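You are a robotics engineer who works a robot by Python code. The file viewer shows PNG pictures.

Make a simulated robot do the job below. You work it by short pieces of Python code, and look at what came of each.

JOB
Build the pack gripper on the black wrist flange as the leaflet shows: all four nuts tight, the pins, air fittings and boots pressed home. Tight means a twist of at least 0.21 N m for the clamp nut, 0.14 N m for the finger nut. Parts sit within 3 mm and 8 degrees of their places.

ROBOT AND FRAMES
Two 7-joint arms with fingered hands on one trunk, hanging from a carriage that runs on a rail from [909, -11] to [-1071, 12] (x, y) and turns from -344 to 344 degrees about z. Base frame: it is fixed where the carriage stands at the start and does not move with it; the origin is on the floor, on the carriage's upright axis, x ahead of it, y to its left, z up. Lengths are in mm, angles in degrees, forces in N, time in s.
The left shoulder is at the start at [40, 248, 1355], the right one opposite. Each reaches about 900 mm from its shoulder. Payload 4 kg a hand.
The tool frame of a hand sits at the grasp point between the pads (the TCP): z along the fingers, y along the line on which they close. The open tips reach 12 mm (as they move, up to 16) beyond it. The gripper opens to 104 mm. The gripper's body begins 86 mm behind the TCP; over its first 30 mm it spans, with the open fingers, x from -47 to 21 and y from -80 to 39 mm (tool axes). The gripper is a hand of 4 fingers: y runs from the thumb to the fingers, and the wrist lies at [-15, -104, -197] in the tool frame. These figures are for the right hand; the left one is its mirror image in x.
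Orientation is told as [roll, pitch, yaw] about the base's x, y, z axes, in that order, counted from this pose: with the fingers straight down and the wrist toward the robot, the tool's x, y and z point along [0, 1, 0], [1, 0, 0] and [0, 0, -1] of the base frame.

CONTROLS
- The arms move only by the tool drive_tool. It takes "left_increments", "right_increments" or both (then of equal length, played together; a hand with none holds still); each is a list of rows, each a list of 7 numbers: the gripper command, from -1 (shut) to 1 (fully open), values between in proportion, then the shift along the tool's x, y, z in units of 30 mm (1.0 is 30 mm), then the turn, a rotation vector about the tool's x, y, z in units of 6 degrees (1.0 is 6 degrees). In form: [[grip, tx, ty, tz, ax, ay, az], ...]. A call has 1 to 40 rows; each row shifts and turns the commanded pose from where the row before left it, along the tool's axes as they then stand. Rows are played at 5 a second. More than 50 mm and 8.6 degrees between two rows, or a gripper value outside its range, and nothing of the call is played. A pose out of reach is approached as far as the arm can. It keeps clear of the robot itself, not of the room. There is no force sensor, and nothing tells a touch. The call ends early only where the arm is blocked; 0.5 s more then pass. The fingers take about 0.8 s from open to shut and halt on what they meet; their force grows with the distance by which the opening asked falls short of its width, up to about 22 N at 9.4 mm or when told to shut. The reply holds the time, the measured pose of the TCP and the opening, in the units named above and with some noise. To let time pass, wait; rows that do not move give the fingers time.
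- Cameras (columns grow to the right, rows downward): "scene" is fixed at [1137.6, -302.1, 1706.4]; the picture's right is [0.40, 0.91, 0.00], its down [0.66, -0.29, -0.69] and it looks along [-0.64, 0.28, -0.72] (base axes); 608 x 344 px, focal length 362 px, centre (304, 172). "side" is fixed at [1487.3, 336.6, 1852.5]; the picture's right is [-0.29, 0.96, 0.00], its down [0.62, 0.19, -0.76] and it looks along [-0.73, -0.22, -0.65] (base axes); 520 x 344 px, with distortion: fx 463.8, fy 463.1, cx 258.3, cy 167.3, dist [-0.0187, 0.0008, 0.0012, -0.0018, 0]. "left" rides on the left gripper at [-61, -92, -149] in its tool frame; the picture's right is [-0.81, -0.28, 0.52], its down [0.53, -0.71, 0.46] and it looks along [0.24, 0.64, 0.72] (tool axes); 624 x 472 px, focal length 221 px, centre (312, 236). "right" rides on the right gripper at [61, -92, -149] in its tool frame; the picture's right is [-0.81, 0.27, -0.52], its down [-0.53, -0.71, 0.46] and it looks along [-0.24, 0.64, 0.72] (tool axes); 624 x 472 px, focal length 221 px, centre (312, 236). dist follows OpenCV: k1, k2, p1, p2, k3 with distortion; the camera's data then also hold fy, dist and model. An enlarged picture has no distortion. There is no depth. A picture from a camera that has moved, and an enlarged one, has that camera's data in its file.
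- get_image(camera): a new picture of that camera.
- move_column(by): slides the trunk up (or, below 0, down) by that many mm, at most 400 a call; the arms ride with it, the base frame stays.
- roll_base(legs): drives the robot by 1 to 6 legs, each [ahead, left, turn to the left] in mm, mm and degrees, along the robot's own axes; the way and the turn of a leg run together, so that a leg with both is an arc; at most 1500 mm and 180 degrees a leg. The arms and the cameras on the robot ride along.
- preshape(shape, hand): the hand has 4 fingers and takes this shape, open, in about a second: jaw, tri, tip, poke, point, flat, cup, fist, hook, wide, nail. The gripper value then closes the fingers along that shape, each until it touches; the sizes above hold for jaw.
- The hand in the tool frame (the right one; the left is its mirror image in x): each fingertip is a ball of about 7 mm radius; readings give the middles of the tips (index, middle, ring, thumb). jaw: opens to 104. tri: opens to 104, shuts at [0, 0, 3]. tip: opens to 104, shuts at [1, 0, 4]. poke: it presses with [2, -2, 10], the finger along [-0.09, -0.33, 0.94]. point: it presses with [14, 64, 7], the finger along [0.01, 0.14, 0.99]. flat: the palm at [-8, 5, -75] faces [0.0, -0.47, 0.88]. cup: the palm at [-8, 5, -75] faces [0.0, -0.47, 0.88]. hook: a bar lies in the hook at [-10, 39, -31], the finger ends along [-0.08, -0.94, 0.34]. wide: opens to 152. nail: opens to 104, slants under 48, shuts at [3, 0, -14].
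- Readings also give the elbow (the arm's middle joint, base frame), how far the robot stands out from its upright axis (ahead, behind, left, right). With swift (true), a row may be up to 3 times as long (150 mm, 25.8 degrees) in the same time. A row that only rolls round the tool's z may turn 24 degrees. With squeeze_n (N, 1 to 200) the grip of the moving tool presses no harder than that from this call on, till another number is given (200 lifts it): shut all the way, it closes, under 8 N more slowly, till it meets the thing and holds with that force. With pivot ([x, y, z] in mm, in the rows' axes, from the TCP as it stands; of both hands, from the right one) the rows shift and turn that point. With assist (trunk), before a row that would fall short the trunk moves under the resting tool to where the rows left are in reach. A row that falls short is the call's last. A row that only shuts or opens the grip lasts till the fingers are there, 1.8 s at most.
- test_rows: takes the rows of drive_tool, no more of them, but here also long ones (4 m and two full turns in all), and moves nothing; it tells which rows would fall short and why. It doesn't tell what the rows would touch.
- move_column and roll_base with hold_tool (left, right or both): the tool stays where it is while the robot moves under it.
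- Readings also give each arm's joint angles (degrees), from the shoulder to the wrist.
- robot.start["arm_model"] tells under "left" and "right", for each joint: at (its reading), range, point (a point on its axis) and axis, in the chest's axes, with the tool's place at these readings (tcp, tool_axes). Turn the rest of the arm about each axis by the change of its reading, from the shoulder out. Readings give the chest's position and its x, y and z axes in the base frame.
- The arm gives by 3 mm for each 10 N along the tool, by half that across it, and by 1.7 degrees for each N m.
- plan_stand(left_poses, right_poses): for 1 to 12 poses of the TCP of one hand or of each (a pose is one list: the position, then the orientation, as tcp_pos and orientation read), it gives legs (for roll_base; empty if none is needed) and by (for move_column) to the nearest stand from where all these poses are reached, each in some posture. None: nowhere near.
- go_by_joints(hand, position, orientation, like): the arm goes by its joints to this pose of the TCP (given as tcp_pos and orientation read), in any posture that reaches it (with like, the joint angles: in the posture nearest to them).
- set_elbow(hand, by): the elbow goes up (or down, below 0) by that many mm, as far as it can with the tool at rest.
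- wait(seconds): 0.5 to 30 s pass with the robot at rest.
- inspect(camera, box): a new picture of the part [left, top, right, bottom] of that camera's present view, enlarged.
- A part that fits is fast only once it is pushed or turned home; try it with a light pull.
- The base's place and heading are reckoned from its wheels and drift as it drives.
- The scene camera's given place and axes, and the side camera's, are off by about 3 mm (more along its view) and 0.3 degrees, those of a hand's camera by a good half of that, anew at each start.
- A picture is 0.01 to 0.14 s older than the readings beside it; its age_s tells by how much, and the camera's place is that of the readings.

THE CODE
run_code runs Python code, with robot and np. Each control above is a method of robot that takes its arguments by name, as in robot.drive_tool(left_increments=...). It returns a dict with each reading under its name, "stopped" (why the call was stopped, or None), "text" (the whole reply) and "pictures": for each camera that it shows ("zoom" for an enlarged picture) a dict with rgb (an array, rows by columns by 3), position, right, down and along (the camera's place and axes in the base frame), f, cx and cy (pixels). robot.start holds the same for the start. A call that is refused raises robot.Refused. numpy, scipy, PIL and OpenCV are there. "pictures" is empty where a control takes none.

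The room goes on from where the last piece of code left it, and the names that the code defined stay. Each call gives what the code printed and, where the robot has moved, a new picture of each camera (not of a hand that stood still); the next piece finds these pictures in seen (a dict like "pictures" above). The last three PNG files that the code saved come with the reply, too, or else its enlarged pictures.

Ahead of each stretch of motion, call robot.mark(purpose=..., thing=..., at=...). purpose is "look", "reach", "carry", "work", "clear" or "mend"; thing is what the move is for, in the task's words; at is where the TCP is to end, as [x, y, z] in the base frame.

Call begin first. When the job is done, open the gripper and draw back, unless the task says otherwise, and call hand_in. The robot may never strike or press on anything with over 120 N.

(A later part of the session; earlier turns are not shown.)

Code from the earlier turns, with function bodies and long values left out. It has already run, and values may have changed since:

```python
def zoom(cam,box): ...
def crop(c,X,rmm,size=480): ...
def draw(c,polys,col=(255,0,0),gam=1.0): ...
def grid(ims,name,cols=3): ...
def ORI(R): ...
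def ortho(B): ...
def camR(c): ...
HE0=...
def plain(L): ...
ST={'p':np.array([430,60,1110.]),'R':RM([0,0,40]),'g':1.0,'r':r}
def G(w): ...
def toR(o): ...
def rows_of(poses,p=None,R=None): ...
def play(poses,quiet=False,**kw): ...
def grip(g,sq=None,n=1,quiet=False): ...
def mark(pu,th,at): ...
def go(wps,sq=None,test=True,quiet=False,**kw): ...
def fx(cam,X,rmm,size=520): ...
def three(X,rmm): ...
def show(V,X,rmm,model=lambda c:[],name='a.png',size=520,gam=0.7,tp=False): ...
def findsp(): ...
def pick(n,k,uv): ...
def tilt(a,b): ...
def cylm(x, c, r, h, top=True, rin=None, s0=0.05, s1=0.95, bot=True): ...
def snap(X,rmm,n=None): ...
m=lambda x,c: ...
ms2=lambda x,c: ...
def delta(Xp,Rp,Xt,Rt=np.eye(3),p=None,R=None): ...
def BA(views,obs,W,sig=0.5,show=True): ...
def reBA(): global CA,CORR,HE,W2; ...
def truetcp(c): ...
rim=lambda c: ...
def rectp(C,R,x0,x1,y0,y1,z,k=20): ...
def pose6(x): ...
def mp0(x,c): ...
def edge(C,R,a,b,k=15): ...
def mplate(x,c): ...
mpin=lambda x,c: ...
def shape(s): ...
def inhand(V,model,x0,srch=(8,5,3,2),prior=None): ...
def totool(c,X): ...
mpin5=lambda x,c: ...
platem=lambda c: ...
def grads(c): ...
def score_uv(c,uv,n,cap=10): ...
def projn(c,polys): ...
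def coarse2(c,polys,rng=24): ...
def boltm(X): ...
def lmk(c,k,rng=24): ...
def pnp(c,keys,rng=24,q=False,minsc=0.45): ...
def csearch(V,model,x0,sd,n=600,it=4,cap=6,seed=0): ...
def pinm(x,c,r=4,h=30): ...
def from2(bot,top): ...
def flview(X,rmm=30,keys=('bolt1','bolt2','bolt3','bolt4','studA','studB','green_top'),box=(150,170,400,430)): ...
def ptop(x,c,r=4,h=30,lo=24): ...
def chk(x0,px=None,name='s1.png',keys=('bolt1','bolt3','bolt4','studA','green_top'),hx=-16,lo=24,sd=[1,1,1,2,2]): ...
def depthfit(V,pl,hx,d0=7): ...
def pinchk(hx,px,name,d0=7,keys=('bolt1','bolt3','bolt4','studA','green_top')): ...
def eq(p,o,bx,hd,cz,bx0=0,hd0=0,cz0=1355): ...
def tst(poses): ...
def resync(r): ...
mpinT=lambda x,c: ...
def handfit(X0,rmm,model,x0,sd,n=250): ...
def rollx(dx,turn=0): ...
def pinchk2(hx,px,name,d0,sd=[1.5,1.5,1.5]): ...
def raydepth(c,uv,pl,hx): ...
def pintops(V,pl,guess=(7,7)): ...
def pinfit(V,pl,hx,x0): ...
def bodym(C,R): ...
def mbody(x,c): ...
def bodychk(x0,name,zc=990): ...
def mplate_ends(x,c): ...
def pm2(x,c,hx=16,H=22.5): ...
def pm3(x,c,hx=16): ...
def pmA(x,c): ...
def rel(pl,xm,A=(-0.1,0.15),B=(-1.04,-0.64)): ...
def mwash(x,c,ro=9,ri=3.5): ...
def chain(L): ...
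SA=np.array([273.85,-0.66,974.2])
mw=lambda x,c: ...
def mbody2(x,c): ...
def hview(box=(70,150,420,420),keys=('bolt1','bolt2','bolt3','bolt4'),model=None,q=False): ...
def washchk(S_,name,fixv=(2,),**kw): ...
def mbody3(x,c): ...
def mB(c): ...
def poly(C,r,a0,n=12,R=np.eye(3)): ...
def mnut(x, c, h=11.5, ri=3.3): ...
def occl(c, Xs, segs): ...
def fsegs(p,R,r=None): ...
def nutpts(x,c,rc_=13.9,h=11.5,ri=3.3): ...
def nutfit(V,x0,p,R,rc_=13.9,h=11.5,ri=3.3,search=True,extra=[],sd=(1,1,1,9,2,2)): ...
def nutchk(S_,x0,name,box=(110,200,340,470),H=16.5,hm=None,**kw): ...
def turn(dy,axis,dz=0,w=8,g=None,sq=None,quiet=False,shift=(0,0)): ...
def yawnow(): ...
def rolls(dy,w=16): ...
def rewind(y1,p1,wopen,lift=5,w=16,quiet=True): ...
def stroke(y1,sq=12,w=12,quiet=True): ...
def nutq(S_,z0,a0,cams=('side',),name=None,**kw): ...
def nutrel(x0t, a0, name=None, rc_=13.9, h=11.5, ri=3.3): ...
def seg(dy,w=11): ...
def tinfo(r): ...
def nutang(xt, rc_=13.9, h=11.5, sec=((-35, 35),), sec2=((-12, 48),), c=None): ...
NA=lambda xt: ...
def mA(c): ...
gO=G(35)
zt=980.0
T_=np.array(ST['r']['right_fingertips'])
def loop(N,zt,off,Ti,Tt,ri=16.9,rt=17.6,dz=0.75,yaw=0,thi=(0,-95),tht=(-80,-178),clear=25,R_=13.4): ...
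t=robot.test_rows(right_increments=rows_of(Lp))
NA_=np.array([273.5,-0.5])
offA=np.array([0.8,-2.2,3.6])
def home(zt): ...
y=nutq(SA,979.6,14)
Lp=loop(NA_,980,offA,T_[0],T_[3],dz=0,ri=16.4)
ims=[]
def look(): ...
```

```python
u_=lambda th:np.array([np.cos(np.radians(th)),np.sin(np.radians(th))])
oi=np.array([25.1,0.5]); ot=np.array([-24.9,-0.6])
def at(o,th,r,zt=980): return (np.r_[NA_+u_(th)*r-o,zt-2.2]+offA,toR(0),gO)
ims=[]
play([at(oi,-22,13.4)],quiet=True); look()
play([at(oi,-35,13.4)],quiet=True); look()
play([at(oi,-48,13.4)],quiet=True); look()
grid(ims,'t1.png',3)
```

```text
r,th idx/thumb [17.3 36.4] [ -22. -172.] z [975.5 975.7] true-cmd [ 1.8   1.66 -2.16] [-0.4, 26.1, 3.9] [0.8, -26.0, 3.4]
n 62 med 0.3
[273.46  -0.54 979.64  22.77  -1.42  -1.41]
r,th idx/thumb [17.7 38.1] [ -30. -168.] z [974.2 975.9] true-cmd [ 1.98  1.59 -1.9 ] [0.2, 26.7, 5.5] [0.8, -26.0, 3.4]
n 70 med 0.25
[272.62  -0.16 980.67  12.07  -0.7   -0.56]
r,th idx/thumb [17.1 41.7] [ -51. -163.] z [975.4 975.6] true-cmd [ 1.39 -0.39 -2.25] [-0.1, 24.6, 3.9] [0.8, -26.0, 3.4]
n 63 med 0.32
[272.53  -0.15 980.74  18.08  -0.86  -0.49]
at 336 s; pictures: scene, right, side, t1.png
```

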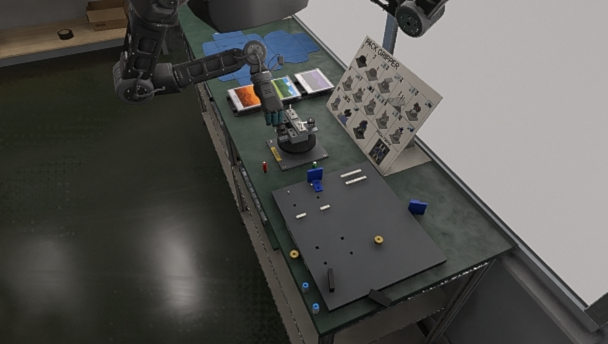

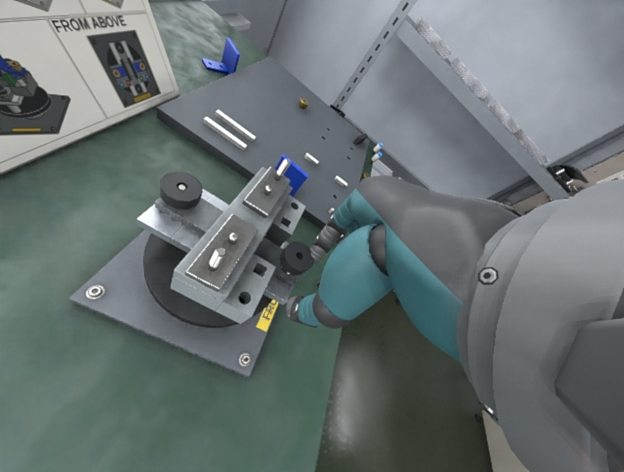

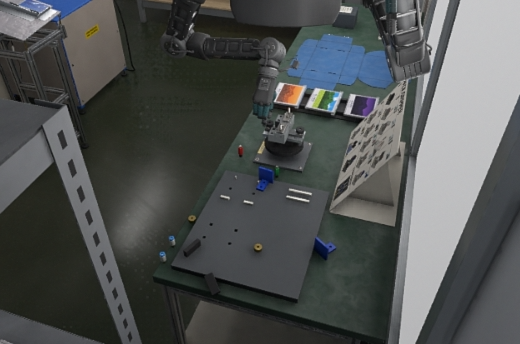

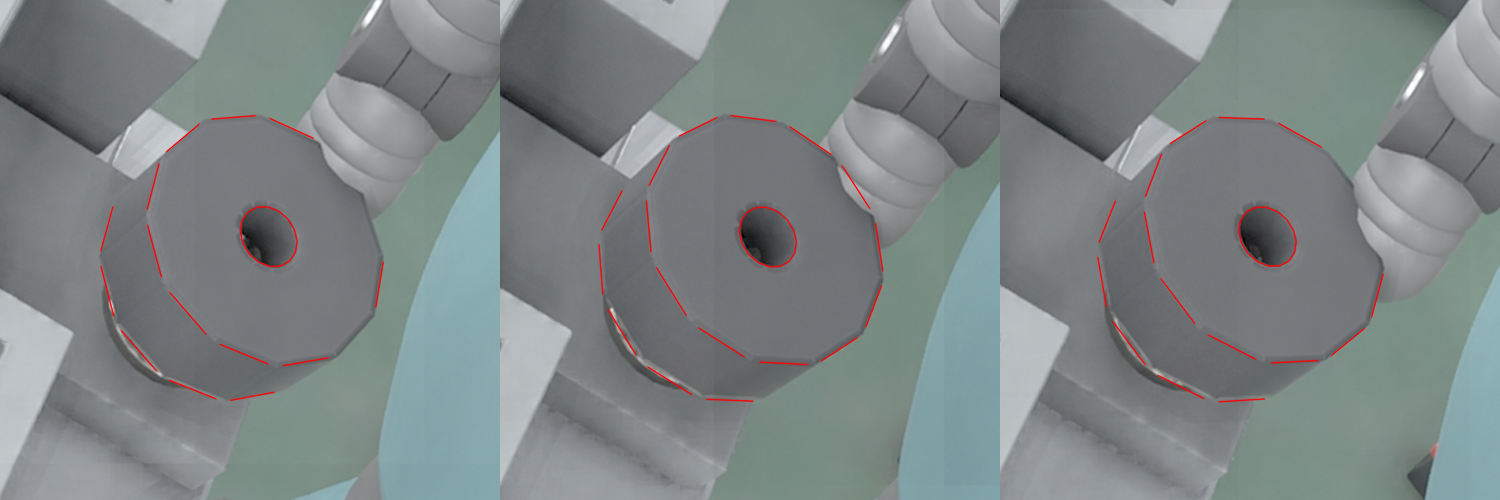

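```python
kw=dict(ri=13.8,rt=14.6,clear=24.5)
Lp=loop(NA_,980,offA,T_[0],T_[3],dz=0.6,**kw)
play(Lp[4:]+loop(NA_,979.4,offA,T_[0],T_[3],dz=0.7,**kw)+home(978.7))
y=nutq(SA,979.1,14)
xn,V=nutchk(SA,[273.3,-0.4,978.8,y[1],0,0],'t2.png',box=(70,150,400,440),hm=mA,sd=(.3,.3,.7,9,.5,.5))
```

```text
t 343.5 tcp [273.3, -1.3, 978.9] [0.1, -0.2, -0.2] err [-1.   2.2 -1.2] w 34.2 | q [-22.7, 25.1, -69.9, 131.7, -50.4, -94.1, 78.4] elbow [127.6, -362.2, 1144.5]
   tips [[-0.1, 24.6, 3.9], [-9.4, -2.2, -46.9], [-24.9, -7.0, -55.4], [1.0, -24.8, 2.9]] chest [110.2, -0.9, 1427.7] stopped: None
nut z,ang [979.64   8.8 ]
hview [-0.75 -0.66  0.33 -0.06 -0.16  0.01] ['bolt3', 'bolt4'] 0.28
n 127 med 0.41
nut [273.28  -0.42 979.19  10.07  -1.5   -1.24] tool [ 1.67  0.31 -0.01] bottom rel stud [ -0.21  -0.19 -11.5 ] true [272.97  -2.09 979.17] cmd [274.3  -3.5 980.1]
at 344 s; pictures: scene, right, side, t2.png
```

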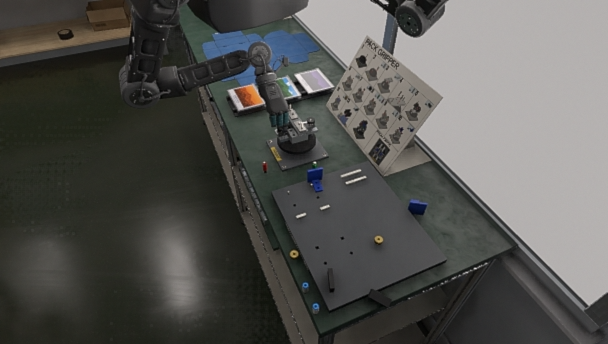

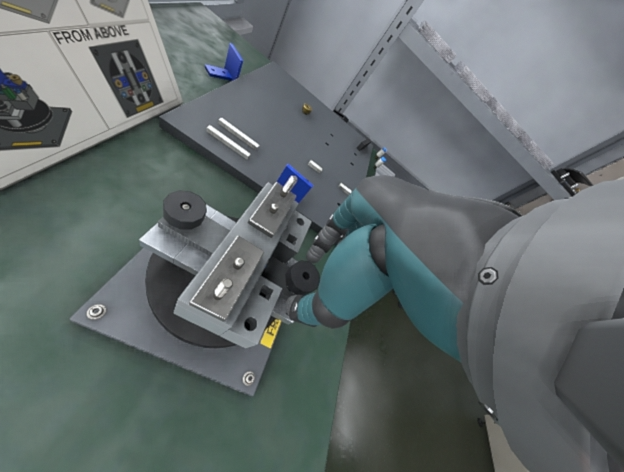

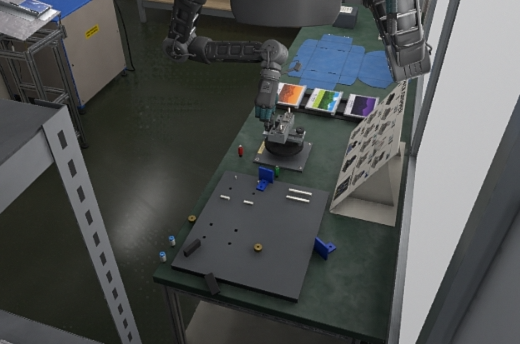

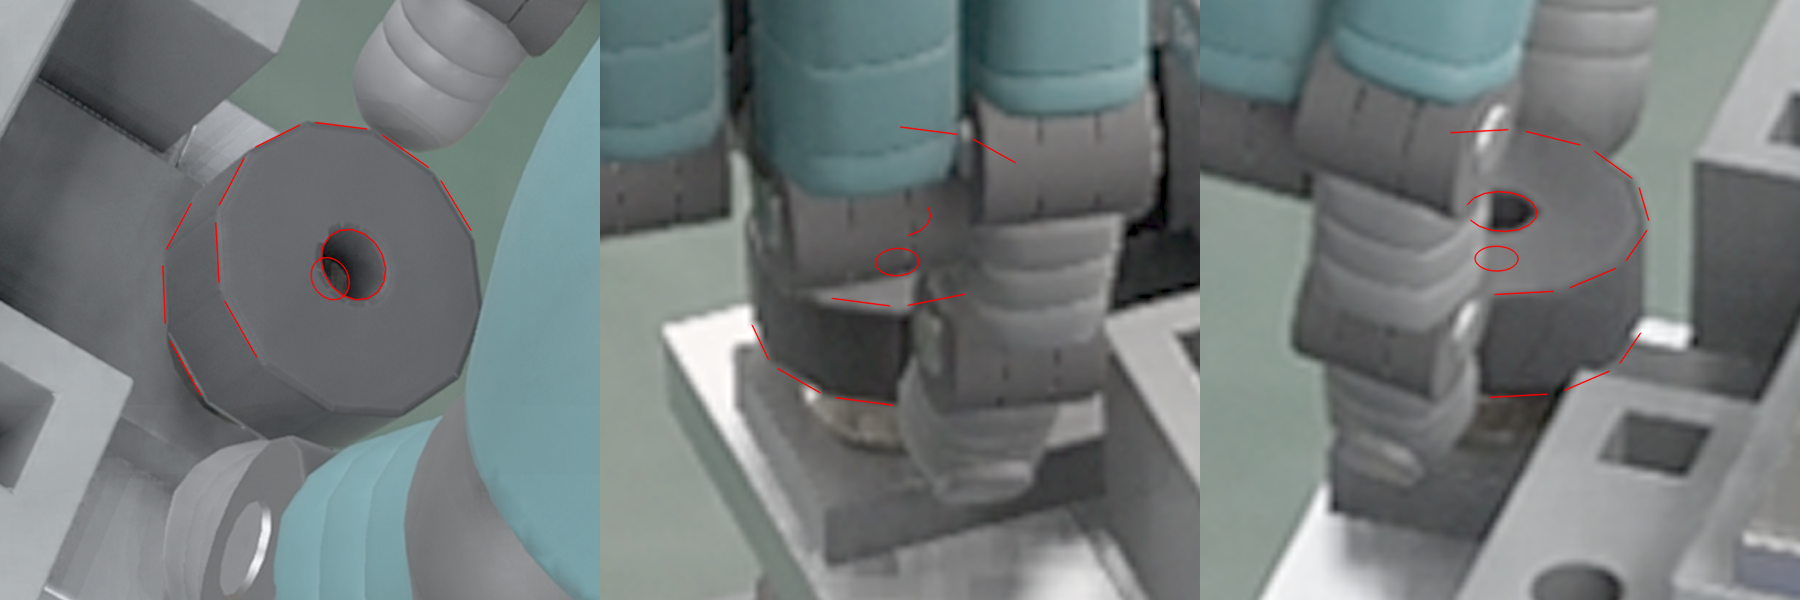

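```python
offA=np.array([0.9,-1.8,1.7]); kw=dict(ri=13.6,rt=14.0,clear=24.5)
zt=979.2
play(loop(NA_,zt,offA,T_[0],T_[3],dz=0.6,**kw)+loop(NA_,zt-0.6,offA,T_[0],T_[3],dz=0.6,**kw)+home(zt-1.2))
y=nutq(SA,978.6,14)
xn,V=nutchk(SA,[273.3,-0.4,978.2,y[1],0,0],'t1.png',box=(70,150,400,440),hm=mA,sd=(.3,.3,.7,9,.5,.5))
```

```text
t 352.7 tcp [273.4, -1.6, 977.3] [0.1, -0.2, -0.2] err [-1.   1.5 -0.2] w 33.4 | q [-22.2, 25.1, -69.9, 131.2, -50.0, -94.1, 78.7] elbow [135.7, -364.5, 1140.0]
   tips [[0.0, 24.8, 4.2], [-9.4, -2.2, -46.9], [-24.9, -7.0, -55.4], [-1.6, -24.1, 3.4]] chest [111.5, 0.2, 1428.3] stopped: None
nut z,ang [978.8    6.78]
hview [ 0.01 -0.14 -0.73 -0.03 -0.18  0.05] ['bolt3', 'bolt4'] 0.29
n 124 med 0.39
nut [273.26  -0.39 978.43   7.14  -1.61  -1.15] tool [ 0.78 -0.56 -1.3 ] bottom rel stud [ -0.25  -0.2  -12.26] true [273.83  -1.17 977.13] cmd [274.4  -3.1 977.5]
at 353 s; pictures: scene, side, t1.png
```

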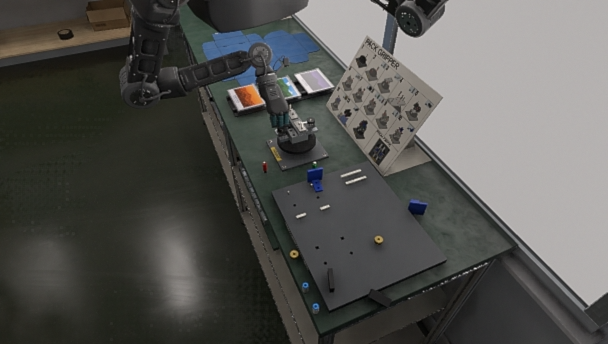

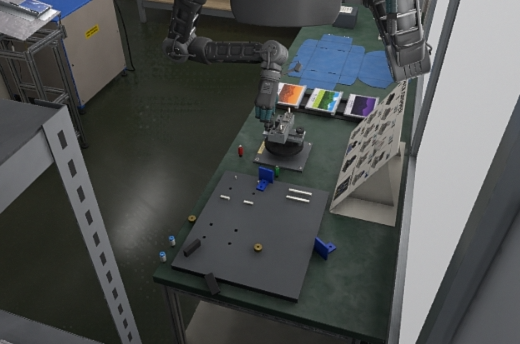

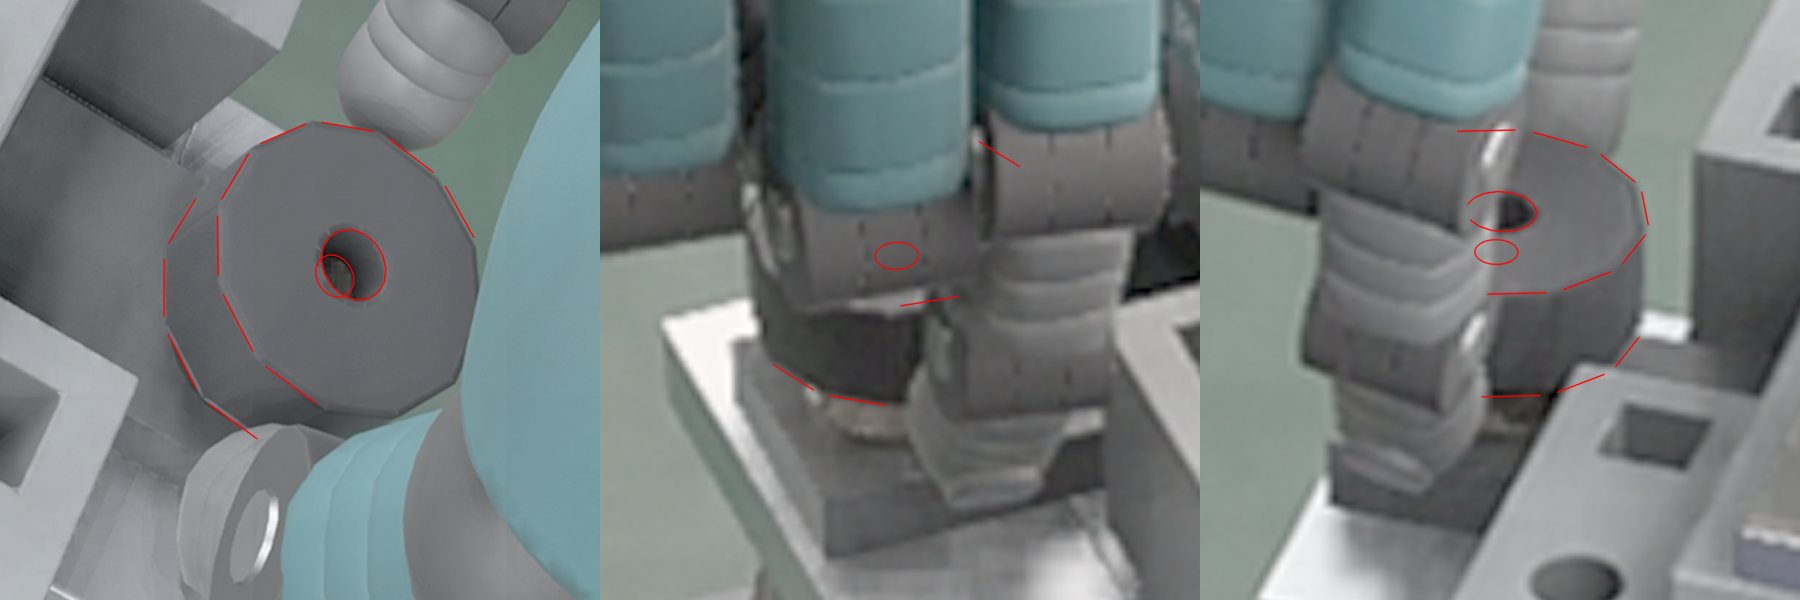

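```python
offA=np.array([0.9,-1.8,0.4]); zt=978.4
L=[]
for i in range(4): L+=loop(NA_,zt-0.42*i,offA,T_[0],T_[3],dz=0.42,**kw)
L+=home(zt-1.7)
play(L[:40],quiet=True); play(L[40:60]+L[60:79]); play(L[79:])
y=nutq(SA,977.1,14)
xn,V=nutchk(SA,[273.3,-0.4,976.8,y[1],0,0],'t2.png',box=(70,150,400,440),hm=mA,sd=(.3,.3,.7,9,.5,.5))
```

```text
t 369.5 tcp [282.3, -1.8, 977.4] [0.1, -0.2, -0.1] err [-3.   0.4  2.5] w 35.7 | q [-20.2, 25.6, -70.1, 131.5, -48.0, -94.9, 78.8] elbow [142.5, -363.8, 1136.9]
   tips [[0.0, 24.8, 4.2], [-9.4, -2.2, -46.9], [-24.9, -7.0, -55.4], [3.6, -27.9, 4.1]] chest [110.8, -1.6, 1427.4] stopped: None
t 370.4 tcp [271.8, -2.7, 977.7] [0.1, -0.2, -0.2] err [-2.6  0.4  2.8] w 34.5 | q [-20.3, 25.9, -71.8, 131.3, -49.1, -95.6, 80.1] elbow [142.9, -368.2, 1137.3]
   tips [[0.0, 24.8, 4.2], [-9.4, -2.2, -46.9], [-24.9, -7.0, -55.4], [-0.5, -26.0, 2.9]] chest [111.0, -1.5, 1427.7] stopped: None
nut z,ang [976.96   1.93]
hview [-0.27  0.66 -0.05 -0.02 -0.06 -0.02] ['bolt3', 'bolt4'] 0.27
n 111 med 0.45
nut [273.33  -0.45 976.56   2.81  -0.57  -1.18] tool [1.23 1.27 0.87] bottom rel stud [ -0.18   0.05 -14.14] true [272.06  -1.67 977.42] cmd [274.4  -3.1 974.9]
at 370 s; pictures: scene, side, t2.png
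```

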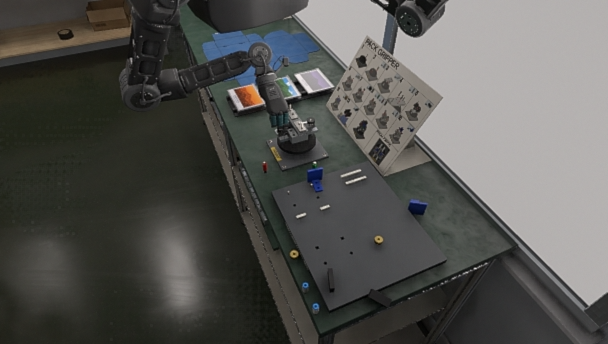

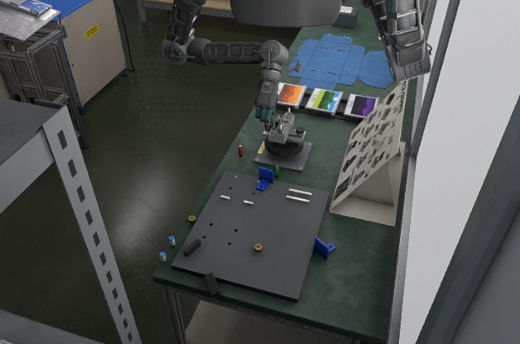

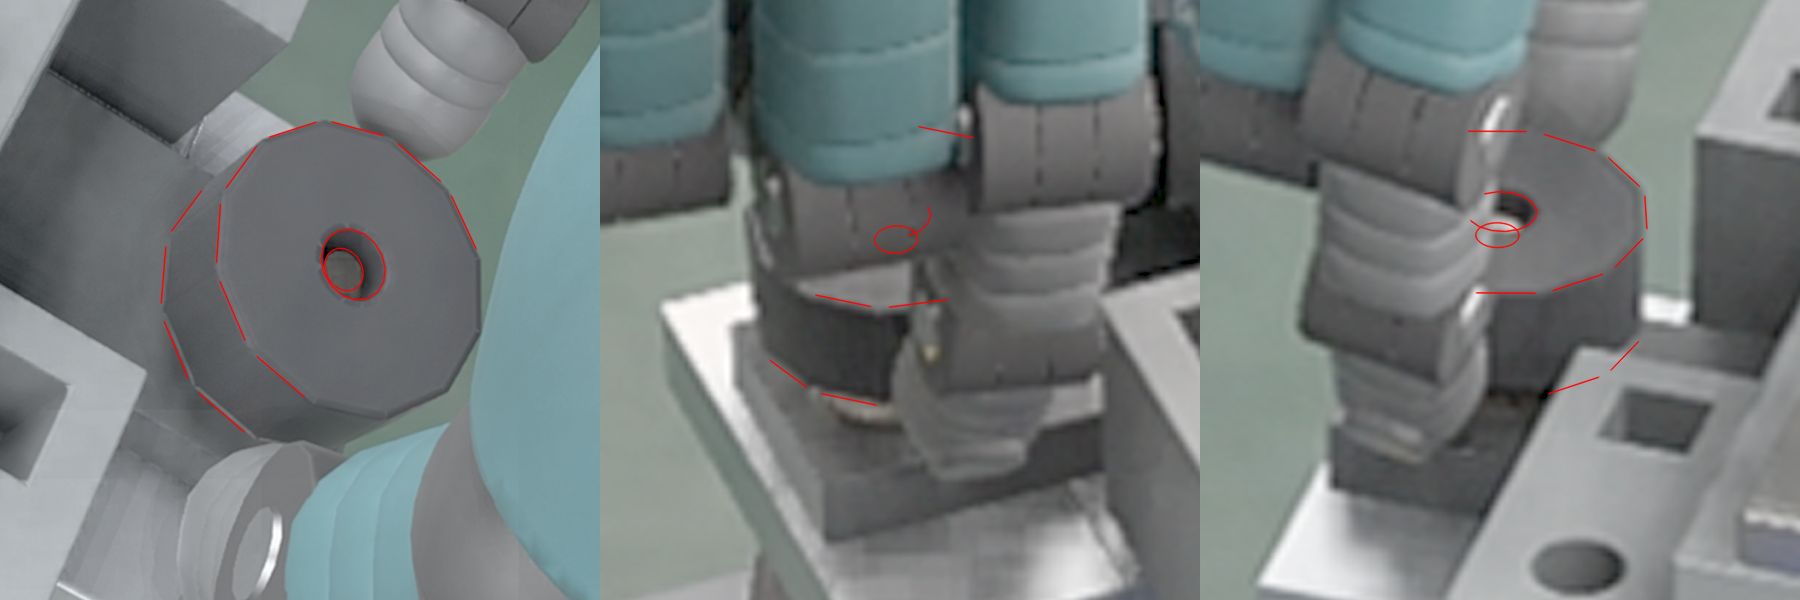

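```python
offA=np.array([2.2,-1.6,-2.2]); zt=976.5
play(loop(NA_,zt,offA,T_[0],T_[3],dz=0.3,**kw)+home(zt-0.3))
y=nutq(SA,976.6,14)
xn,V=nutchk(SA,[273.3,-0.4,976.2,y[1],0,0],'t1.png',box=(70,150,400,440),hm=mA,sd=(.3,.3,.5,9,.5,.5))
```

```text
t 375.1 tcp [273.7, -0.9, 974.3] [0.2, -0.2, -0.2] err [-2.   2.   2.5] w 35.0 | q [-20.4, 25.7, -71.3, 130.9, -49.0, -95.0, 80.1] elbow [142.9, -368.2, 1137.3]
   tips [[-0.2, 24.5, 4.1], [-9.4, -2.2, -46.9], [-24.9, -7.0, -55.4], [2.2, -24.2, 2.3]] chest [109.9, -1.7, 1428.7] stopped: None
nut z,ang [976.55  29.19]
hview [-0.44  0.14 -0.3  -0.02 -0.22  0.02] ['bolt3', 'bolt4'] 0.29
n 95 med 0.41
nut [273.28  -0.35 976.19  25.56  -0.43  -0.86] tool [ 0.46 -0.25 -1.55] bottom rel stud [ -0.32   0.19 -14.5 ] true [273.54  -0.81 974.64] cmd [275.7  -2.9 971.8]
at 375 s; pictures: scene, side, t1.png
```

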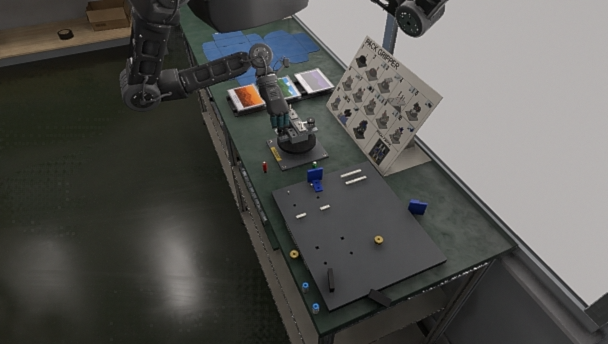

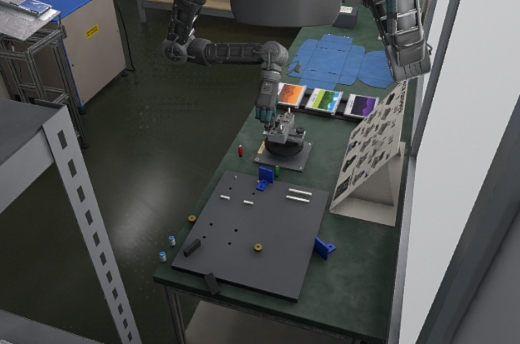

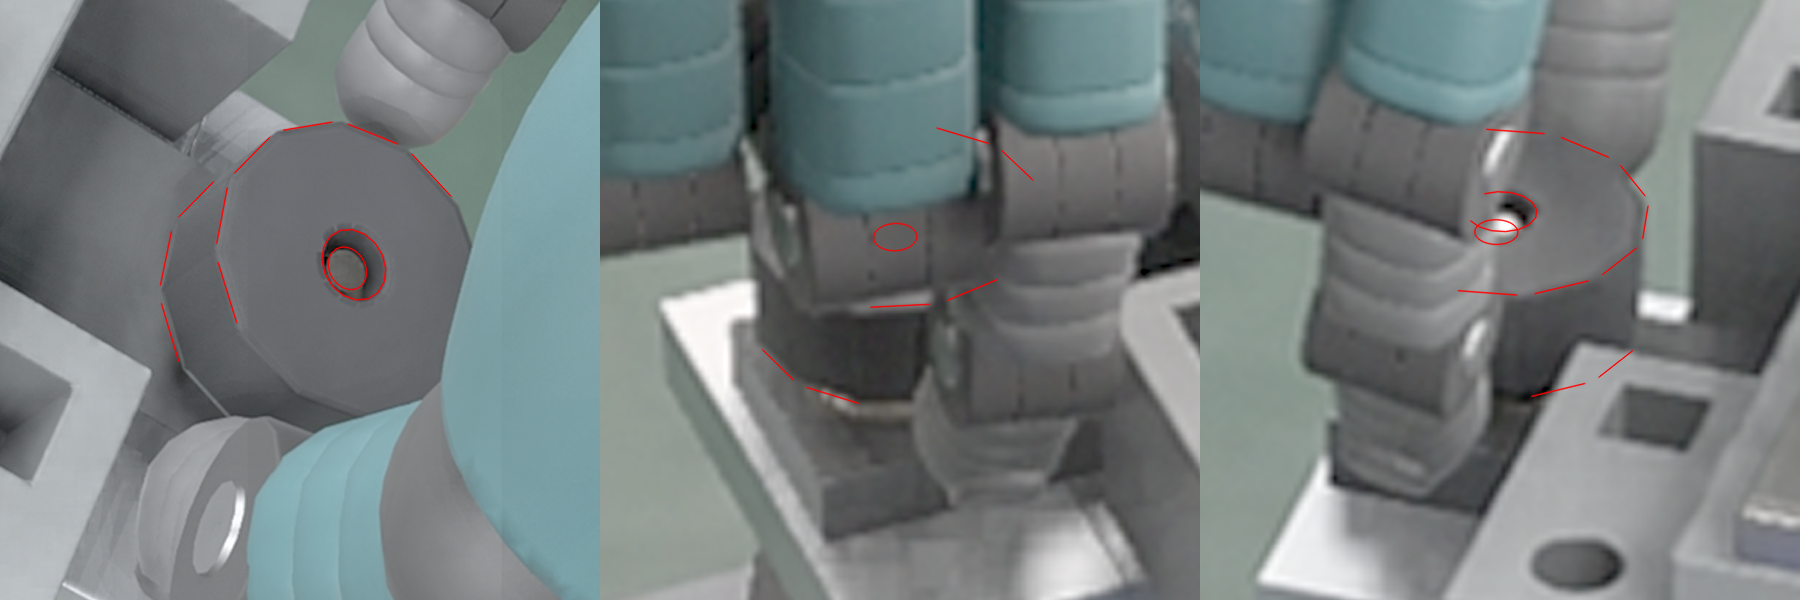

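```python
NAc=np.array([273.3,-0.4]); offA=np.array([2.0,-2.0,-2.8])
def poseA(yaw,zt=976.1): return np.r_[NAc,zt]+offA-toR(yaw)@np.array([2.3,-0.4,-2.3]),toR(yaw)
def arcA(y0,y1,g,w=7.5):
    return [poseA(y0+d)+(g,) for d in rolls(y1-y0,w)]
NA2=lambda: nutang([2.3,0,-1.5],sec=((-45,50),),sec2=((-8,45),))
def strokeA(ims,y0=9,y1=-18):
    play(arcA(yawnow(),y0,G(31),w=8),quiet=True,squeeze_n=200)
    grip(-1,200,quiet=True); r0=ST['r']; a0,x0,im=NA2(); ims.append(im)
    r=play(arcA(y0,y1,-1),quiet=True); a1,x1,im=NA2(); ims.append(im)
    print('t',r['clock'],'yaw err',round(r0['right_orientation'][2]-y0,2),round(r['right_orientation'][2]-y1,2),'lag',round((a1-a0+5)%30-5,1),x0,x1,tinfo(r),np.round(np.array(r['right_tcp_pos'])-ST['p'],1))
ims=[]; strokeA(ims)
grip(G(31),200,quiet=True); strokeA(ims)
grid(ims,'t2.png',4)
```

```text
t 378.8 yaw err -0.1 -0.1 lag -2.0 [1.17 3.42 0.89] [ 1.46  2.78 -0.11] ori [0.4, -0.1, -18.1] w 18.3 tips [[-0.5, 17.3, 4.3], [-8.3, -1.6, -58.9], [0.6, -16.8, 3.3]] [-1.5  1.1  1.6]
t 384.2 yaw err -0.2 -0.3 lag 1.9 [1.34 3.78 2.93] [2.   3.39 1.56] ori [0.2, 0.0, -18.3] w 18.4 tips [[0.4, 17.4, 3.8], [-8.6, -2.6, -59.4], [-0.6, -17.3, 1.1]] [-3.   0.3  0.3]
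at 384 s; pictures: scene, right, side, t2.png
```

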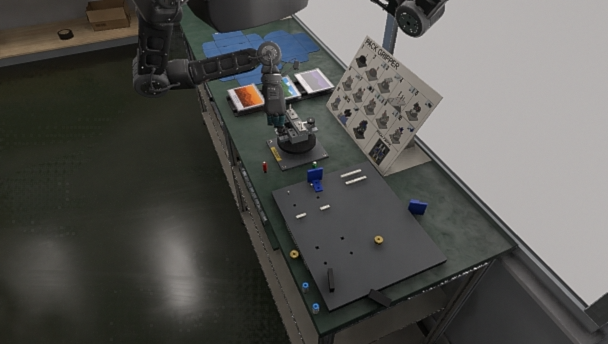

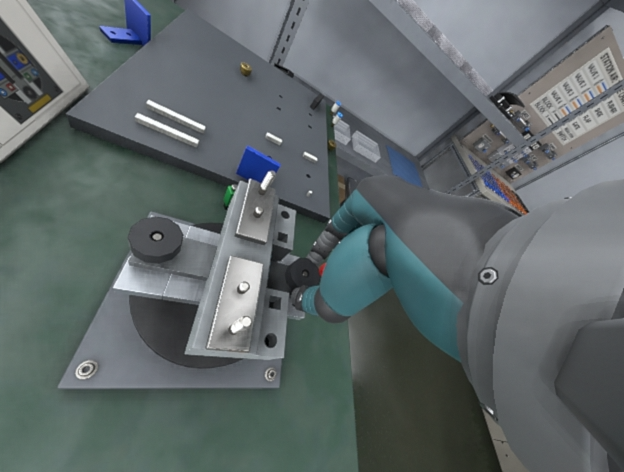

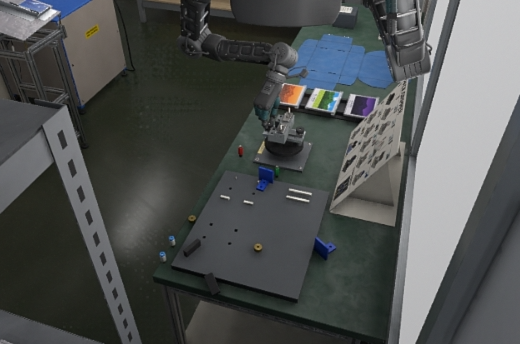

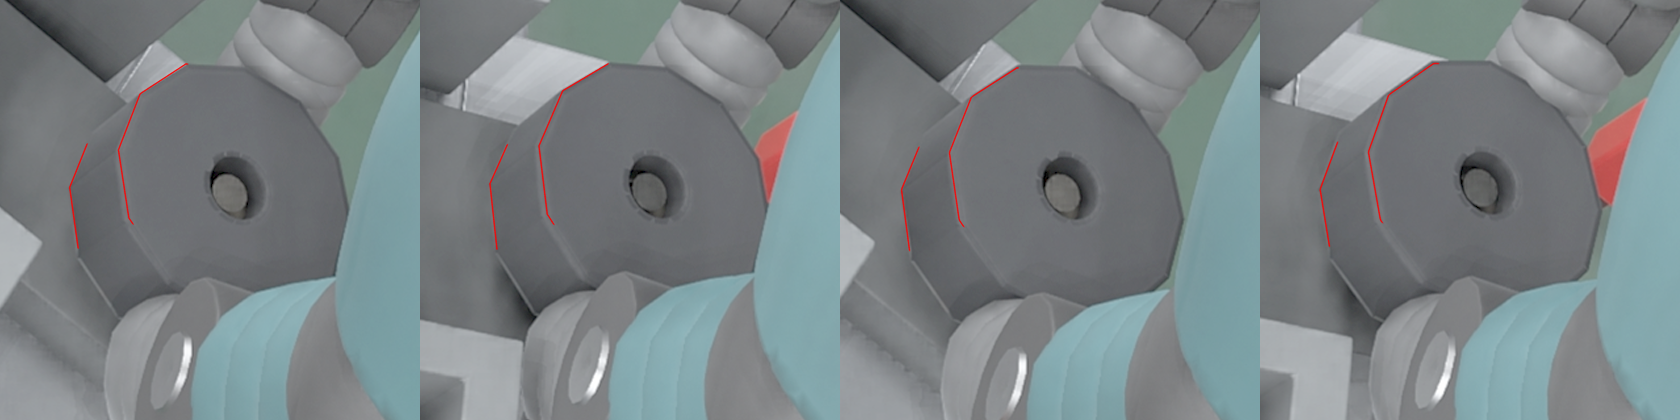

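```python
play([(ST['p'],ST['R'],G(31))],quiet=True,squeeze_n=200)
offA=np.array([2.6,-1.6,-2.0]); zt=976.0
go([(np.r_[NA_+[0,-1.5],zt-2.2]+offA,0,gO)],w=8,quiet=True)
play(loop(NA_,zt,offA,T_[0],T_[3],dz=0.2,**kw)+home(zt-0.2))
y=nutq(SA,976.2,14)
xn,V=nutchk(SA,[273.3,-0.4,975.8,y[1],0,0],'t1.png',box=(70,150,400,440),hm=mA,sd=(.3,.3,.5,9,.5,.5))
```

```text
t 391.5 tcp [275.1, -0.5, 974.1] [0.2, -0.2, -0.3] err [-1.   2.4  2.5] w 32.6 | q [-25.0, 24.0, -67.7, 130.6, -51.4, -91.7, 77.4] elbow [119.6, -363.3, 1145.7]
   tips [[-0.3, 24.9, 3.6], [-7.4, -4.2, -47.5], [-24.4, -7.0, -56.0], [1.1, -25.8, 4.1]] chest [110.0, -1.1, 1429.0] stopped: None
nut z,ang [976.54   8.81]
hview [-0.79 -0.28 -0.33 -0.08 -0.06  0.1 ] ['bolt3', 'bolt4'] 0.29
n 96 med 0.33
nut [273.3   -0.4  976.07  10.48  -2.28  -0.88] tool [-0.15 -0.36 -1.9 ] bottom rel stud [ -0.3   -0.39 -14.61] true [273.67  -0.25 974.17] cmd [276.1  -2.9 971.6]
at 391 s; pictures: scene, right, side, t1.png
```

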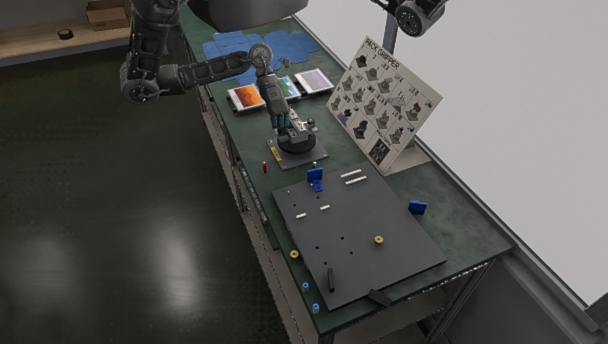

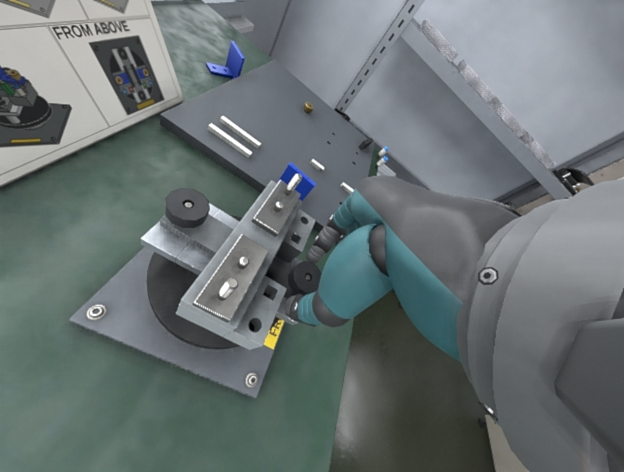

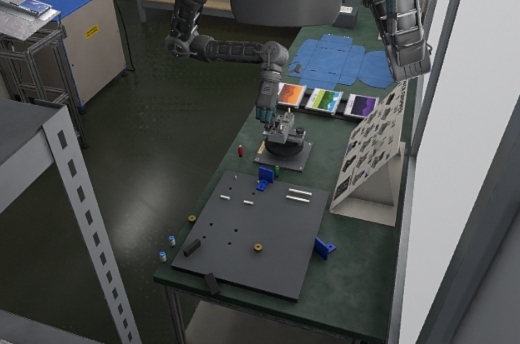

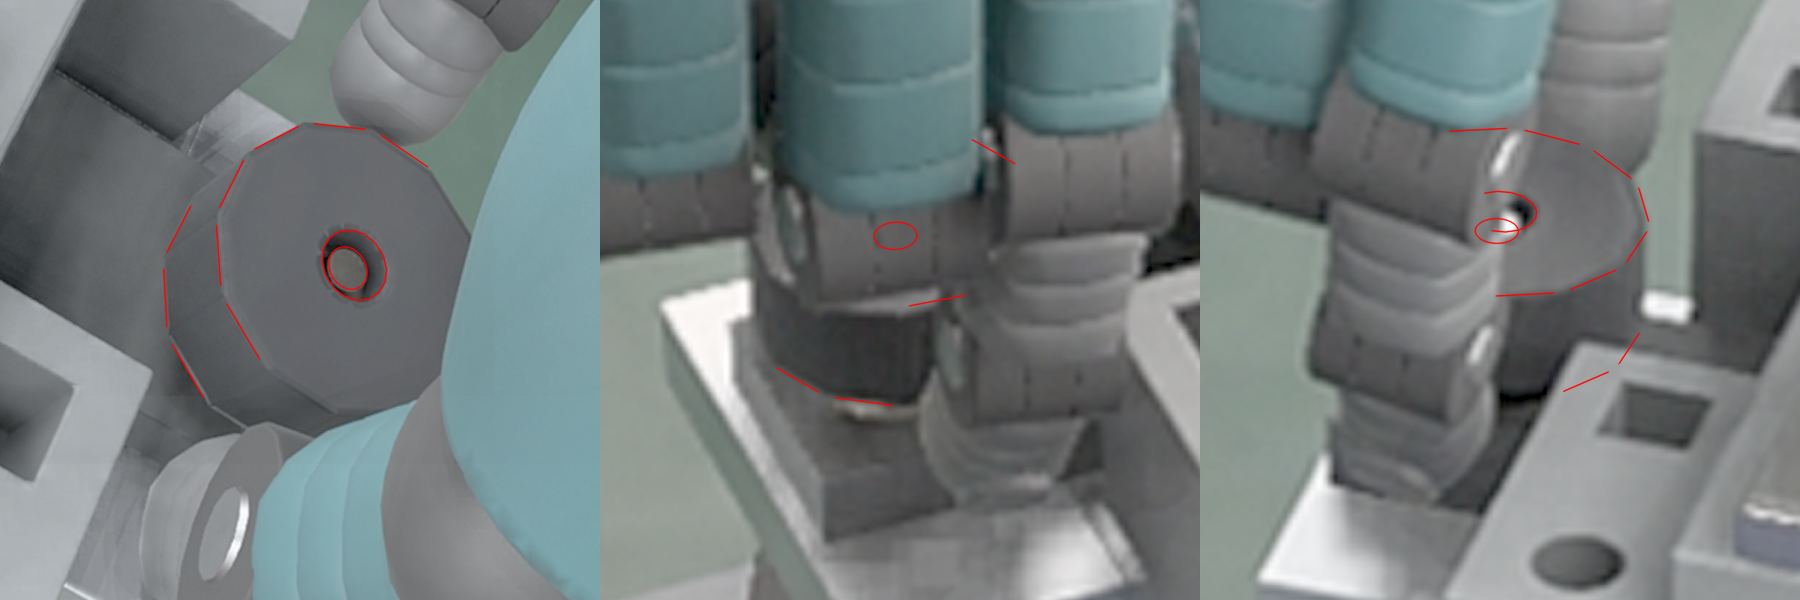

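```python
offA=np.array([2.4,-2.3,-2.7])
def strokeA(ims,y0=8,y1=-18):
    play(arcA(yawnow(),y0,G(31),w=8),quiet=True,squeeze_n=200)
    grip(-1,200,quiet=True); r0=ST['r']; a0,x0,im=NA2(); ims.append(im); o=[]
    ym=(y0+y1)/2; lag=0
    for ya_,yb_ in((y0,ym),(ym,y1)):
        r=play(arcA(ya_,yb_,-1,w=13)[:],quiet=True); a1,x1,im=NA2(); ims.append(im); lag+=(a1-a0+8)%30-8; a0=a1
        o.append((round(r['right_orientation'][2]-yb_,2),round(lag,1)))
    print('t',r['clock'],'yaw err0',round(r0['right_orientation'][2]-y0,2),'(err,lag)',o,x1,tinfo(r),np.round(np.array(r['right_tcp_pos'])-ST['p'],1))
ims=[]; strokeA(ims)
grip(G(31),200,quiet=True); strokeA(ims)
grid(ims,'t2.png',3)
```

```text
t 395.0 yaw err0 -0.2 (err,lag) [(-0.3, np.float64(12.4)), (0.0, np.float64(17.0))] [3.65 1.09 0.24] ori [0.0, -0.2, -18.0] w 18.5 tips [[0.5, 15.0, 4.5], [-8.4, -3.4, -58.5], [-3.0, -17.6, 2.1]] [-2.4 -0.9  1.7]
t 400.9 yaw err0 -0.5 (err,lag) [(0.0, np.float64(1.0)), (-0.1, np.float64(2.0))] [ 1.05  2.18 -0.09] ori [0.3, -0.2, -18.1] w 19.7 tips [[1.2, 16.5, 4.3], [-8.9, -2.3, -57.8], [-1.6, -17.1, 2.0]] [-2.1  1.5  0.4]
at 401 s; pictures: scene, right, side, t2.png
```

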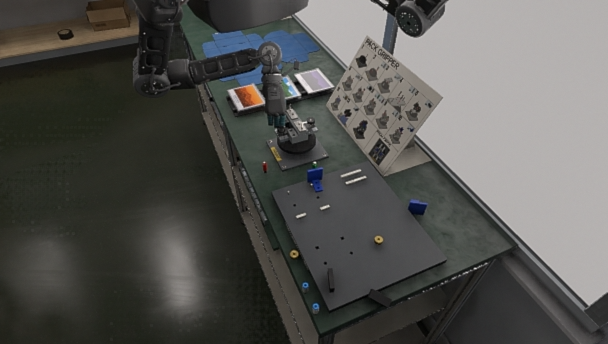

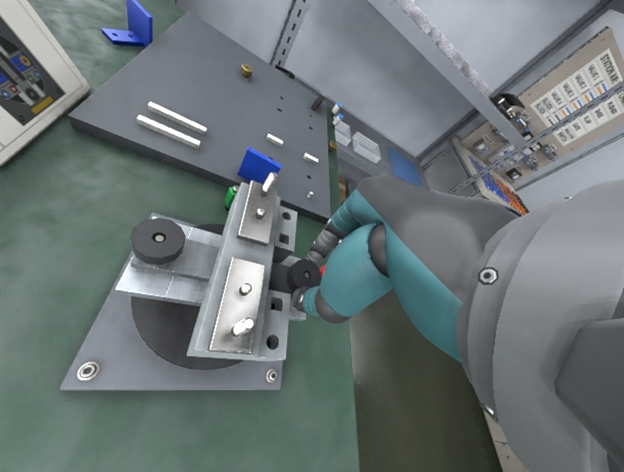

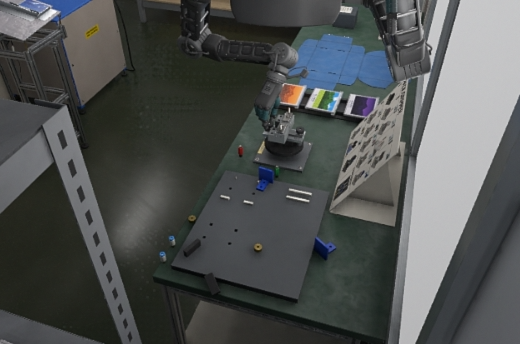

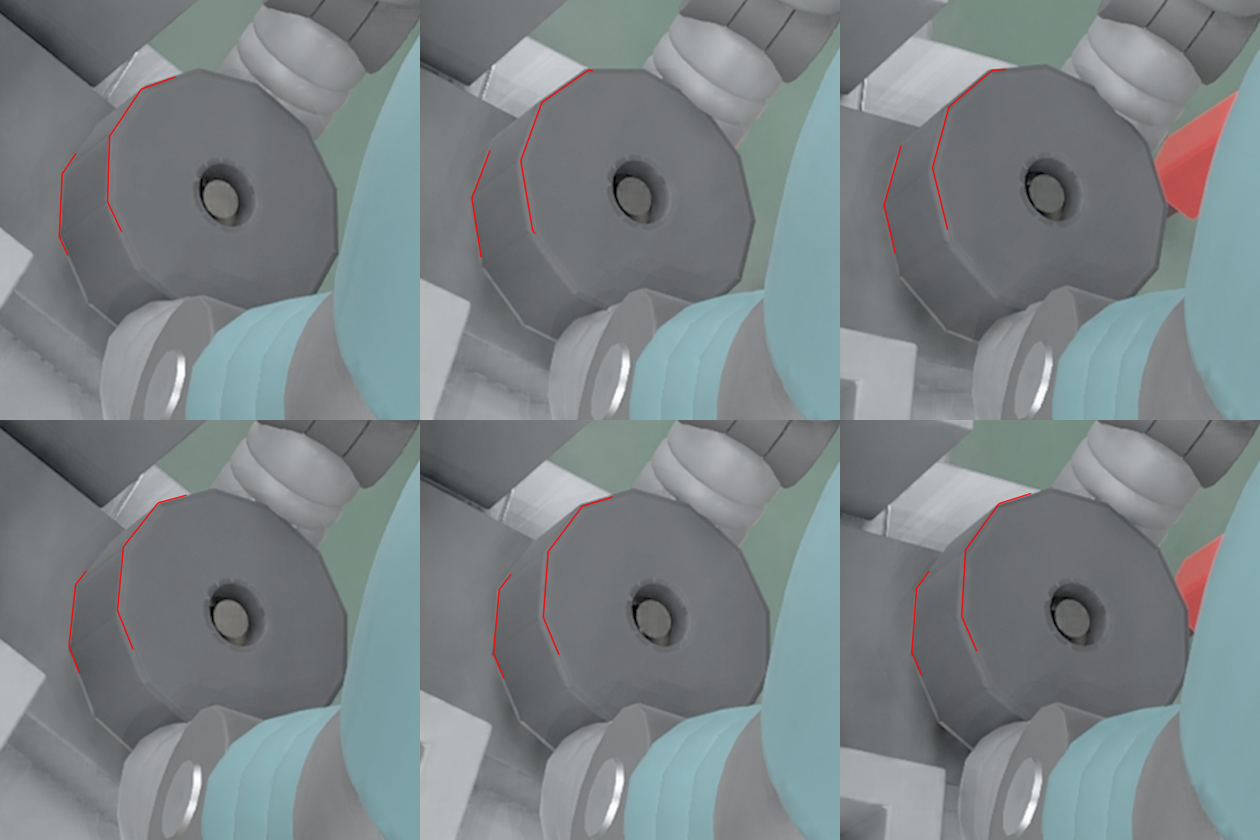

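```python
def poseA(yaw,zt=976.0): return np.r_[NAc,zt]+offA-toR(yaw)@np.array([1.3,-0.4,-2.3]),toR(yaw)
NA2=lambda: nutang([1.2,0.5,-1.0],sec=((-45,50),),sec2=((-8,45),))
def yawread(n=6):
    # orientation from the camera data of fresh pictures (each has its own reading noise)
    o=[]
    for i in range(n):
        z=zoom('right',[260,200,364,279]); Rc=camR(z)@HE0[1].T; o.append(ORI(ortho(Rc))[2])
    return np.round(o,2)
print(yawread(),yawnow())
def strokeA(ims,y0=7,y1=-17):
    play([(ST['p'],ST['R'],G(31))]+arcA(yawnow(),y0,G(31),w=8),quiet=True,squeeze_n=200)
    grip(-1,200,quiet=True); r0=ST['r']; a0,x0,im=NA2(); ims.append(im)
    r=play(arcA(y0,y1,-1,w=8),quiet=True); a1,x1,im=NA2(); ims.append(im)
    e=r['right_orientation'][2]-y1; lag=(a1-a0+4)%30-4
    print('t',r['clock'],'yaw err0',round(r0['right_orientation'][2]-y0,2),'err',round(e,2),'cam',round(yawread(1)[0]-y1,2),'a0',round(a0),'lag',round(lag,1),x0,x1,tinfo(r),np.round(np.array(r['right_tcp_pos'])-ST['p'],1)); return e,lag
ims=[]
for i in range(3):
    e,lag=strokeA(ims)
    if e>0.35 or lag>16: break
grid(ims,'t1.png',4)
```

```text
[-18.04 -18.04 -18.04 -18.04 -18.04 -18.04] -18.0
t 405.2 yaw err0 -0.3 err 0.0 cam 0.06 a0 6 lag 22.0 [-0.51  4.72  5.51] [0.3  1.54 0.33] ori [0.4, -0.4, -17.0] w 20.5 tips [[2.9, 15.3, 4.1], [-7.3, -2.7, -58.0], [-3.6, -17.6, 1.8]] [-1.9  2.8  3. ]
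at 405 s; pictures: scene, side, t1.png
```

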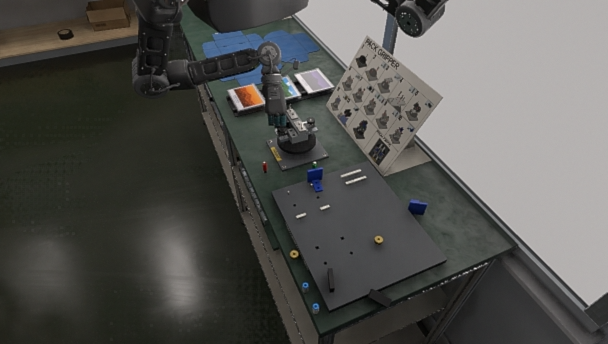

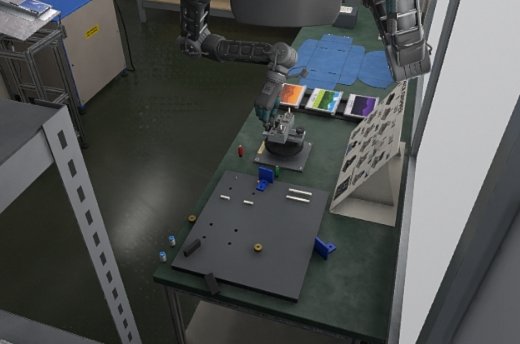

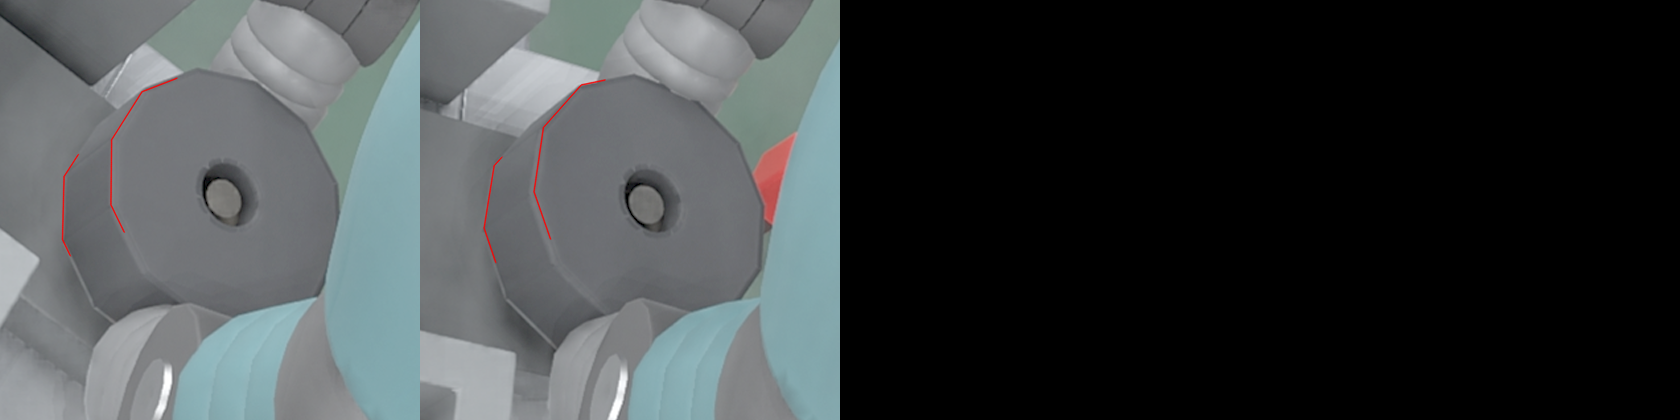

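```python
def state(ims=None):
    c=hview(box=(70,150,400,440),model=mA,q=True); p_,R_=truetcp(c)
    x,mdl=nutfit([c],[273.3,-0.4,976,12,0,0],p_,R_,sd=(.1,.1,.1,9,.1,.1))
    tp=p_+np.array(ST['r']['right_fingertips'])@R_.T; d=tp[[0,3],:2]-NAc
    print('true yaw-cmd',round(ORI(R_)[2]-yawnow(),2),'read',round(ST['r']['right_orientation'][2]-yawnow(),2),'nut ang',round(x[3]%30,1),'pos err',p_-ST['p'],'r,th',np.round(np.hypot(*d.T),1),np.round(np.degrees(np.arctan2(d[:,1],d[:,0]))),'z',tp[[0,3],2].round(1),tinfo(ST['r']))
    if ims is not None: ims.append(draw(crop(c,[273.3,-0.4,974],32,560),plain(mdl(x,c)),gam=0.5))
ims=[]; state(ims)
play(arcA(-17,-25,-1,w=8),quiet=True); state(ims)
ims.append(draw(crop(fx('side',SA,40),[273.3,-0.4,974],32,560),[],gam=0.5))
grid(ims,'t2.png',3)
```

```text
n 49 med 0.36
true yaw-cmd 0.05 read 0.0 nut ang 11.6 pos err [-2.17  2.07  2.26] r,th [16.1 17.6] [-12. 180.] z [969.3 971.3] ori [0.4, -0.4, -17.0] w 20.5 tips [[2.9, 15.3, 4.1], [-7.3, -2.7, -58.0], [-3.6, -17.6, 1.8]]
n 50 med 0.24
true yaw-cmd 0.08 read 0.0 nut ang 6.8 pos err [-1.89  1.74  1.72] r,th [16.5 17.3] [-20. 173.] z [968.7 970.8] ori [0.4, -0.3, -25.0] w 21.1 tips [[2.9, 15.3, 4.1], [-7.3, -2.7, -58.0], [-3.6, -17.6, 1.8]]
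at 406 s; pictures: scene, right, side, t2.png
```

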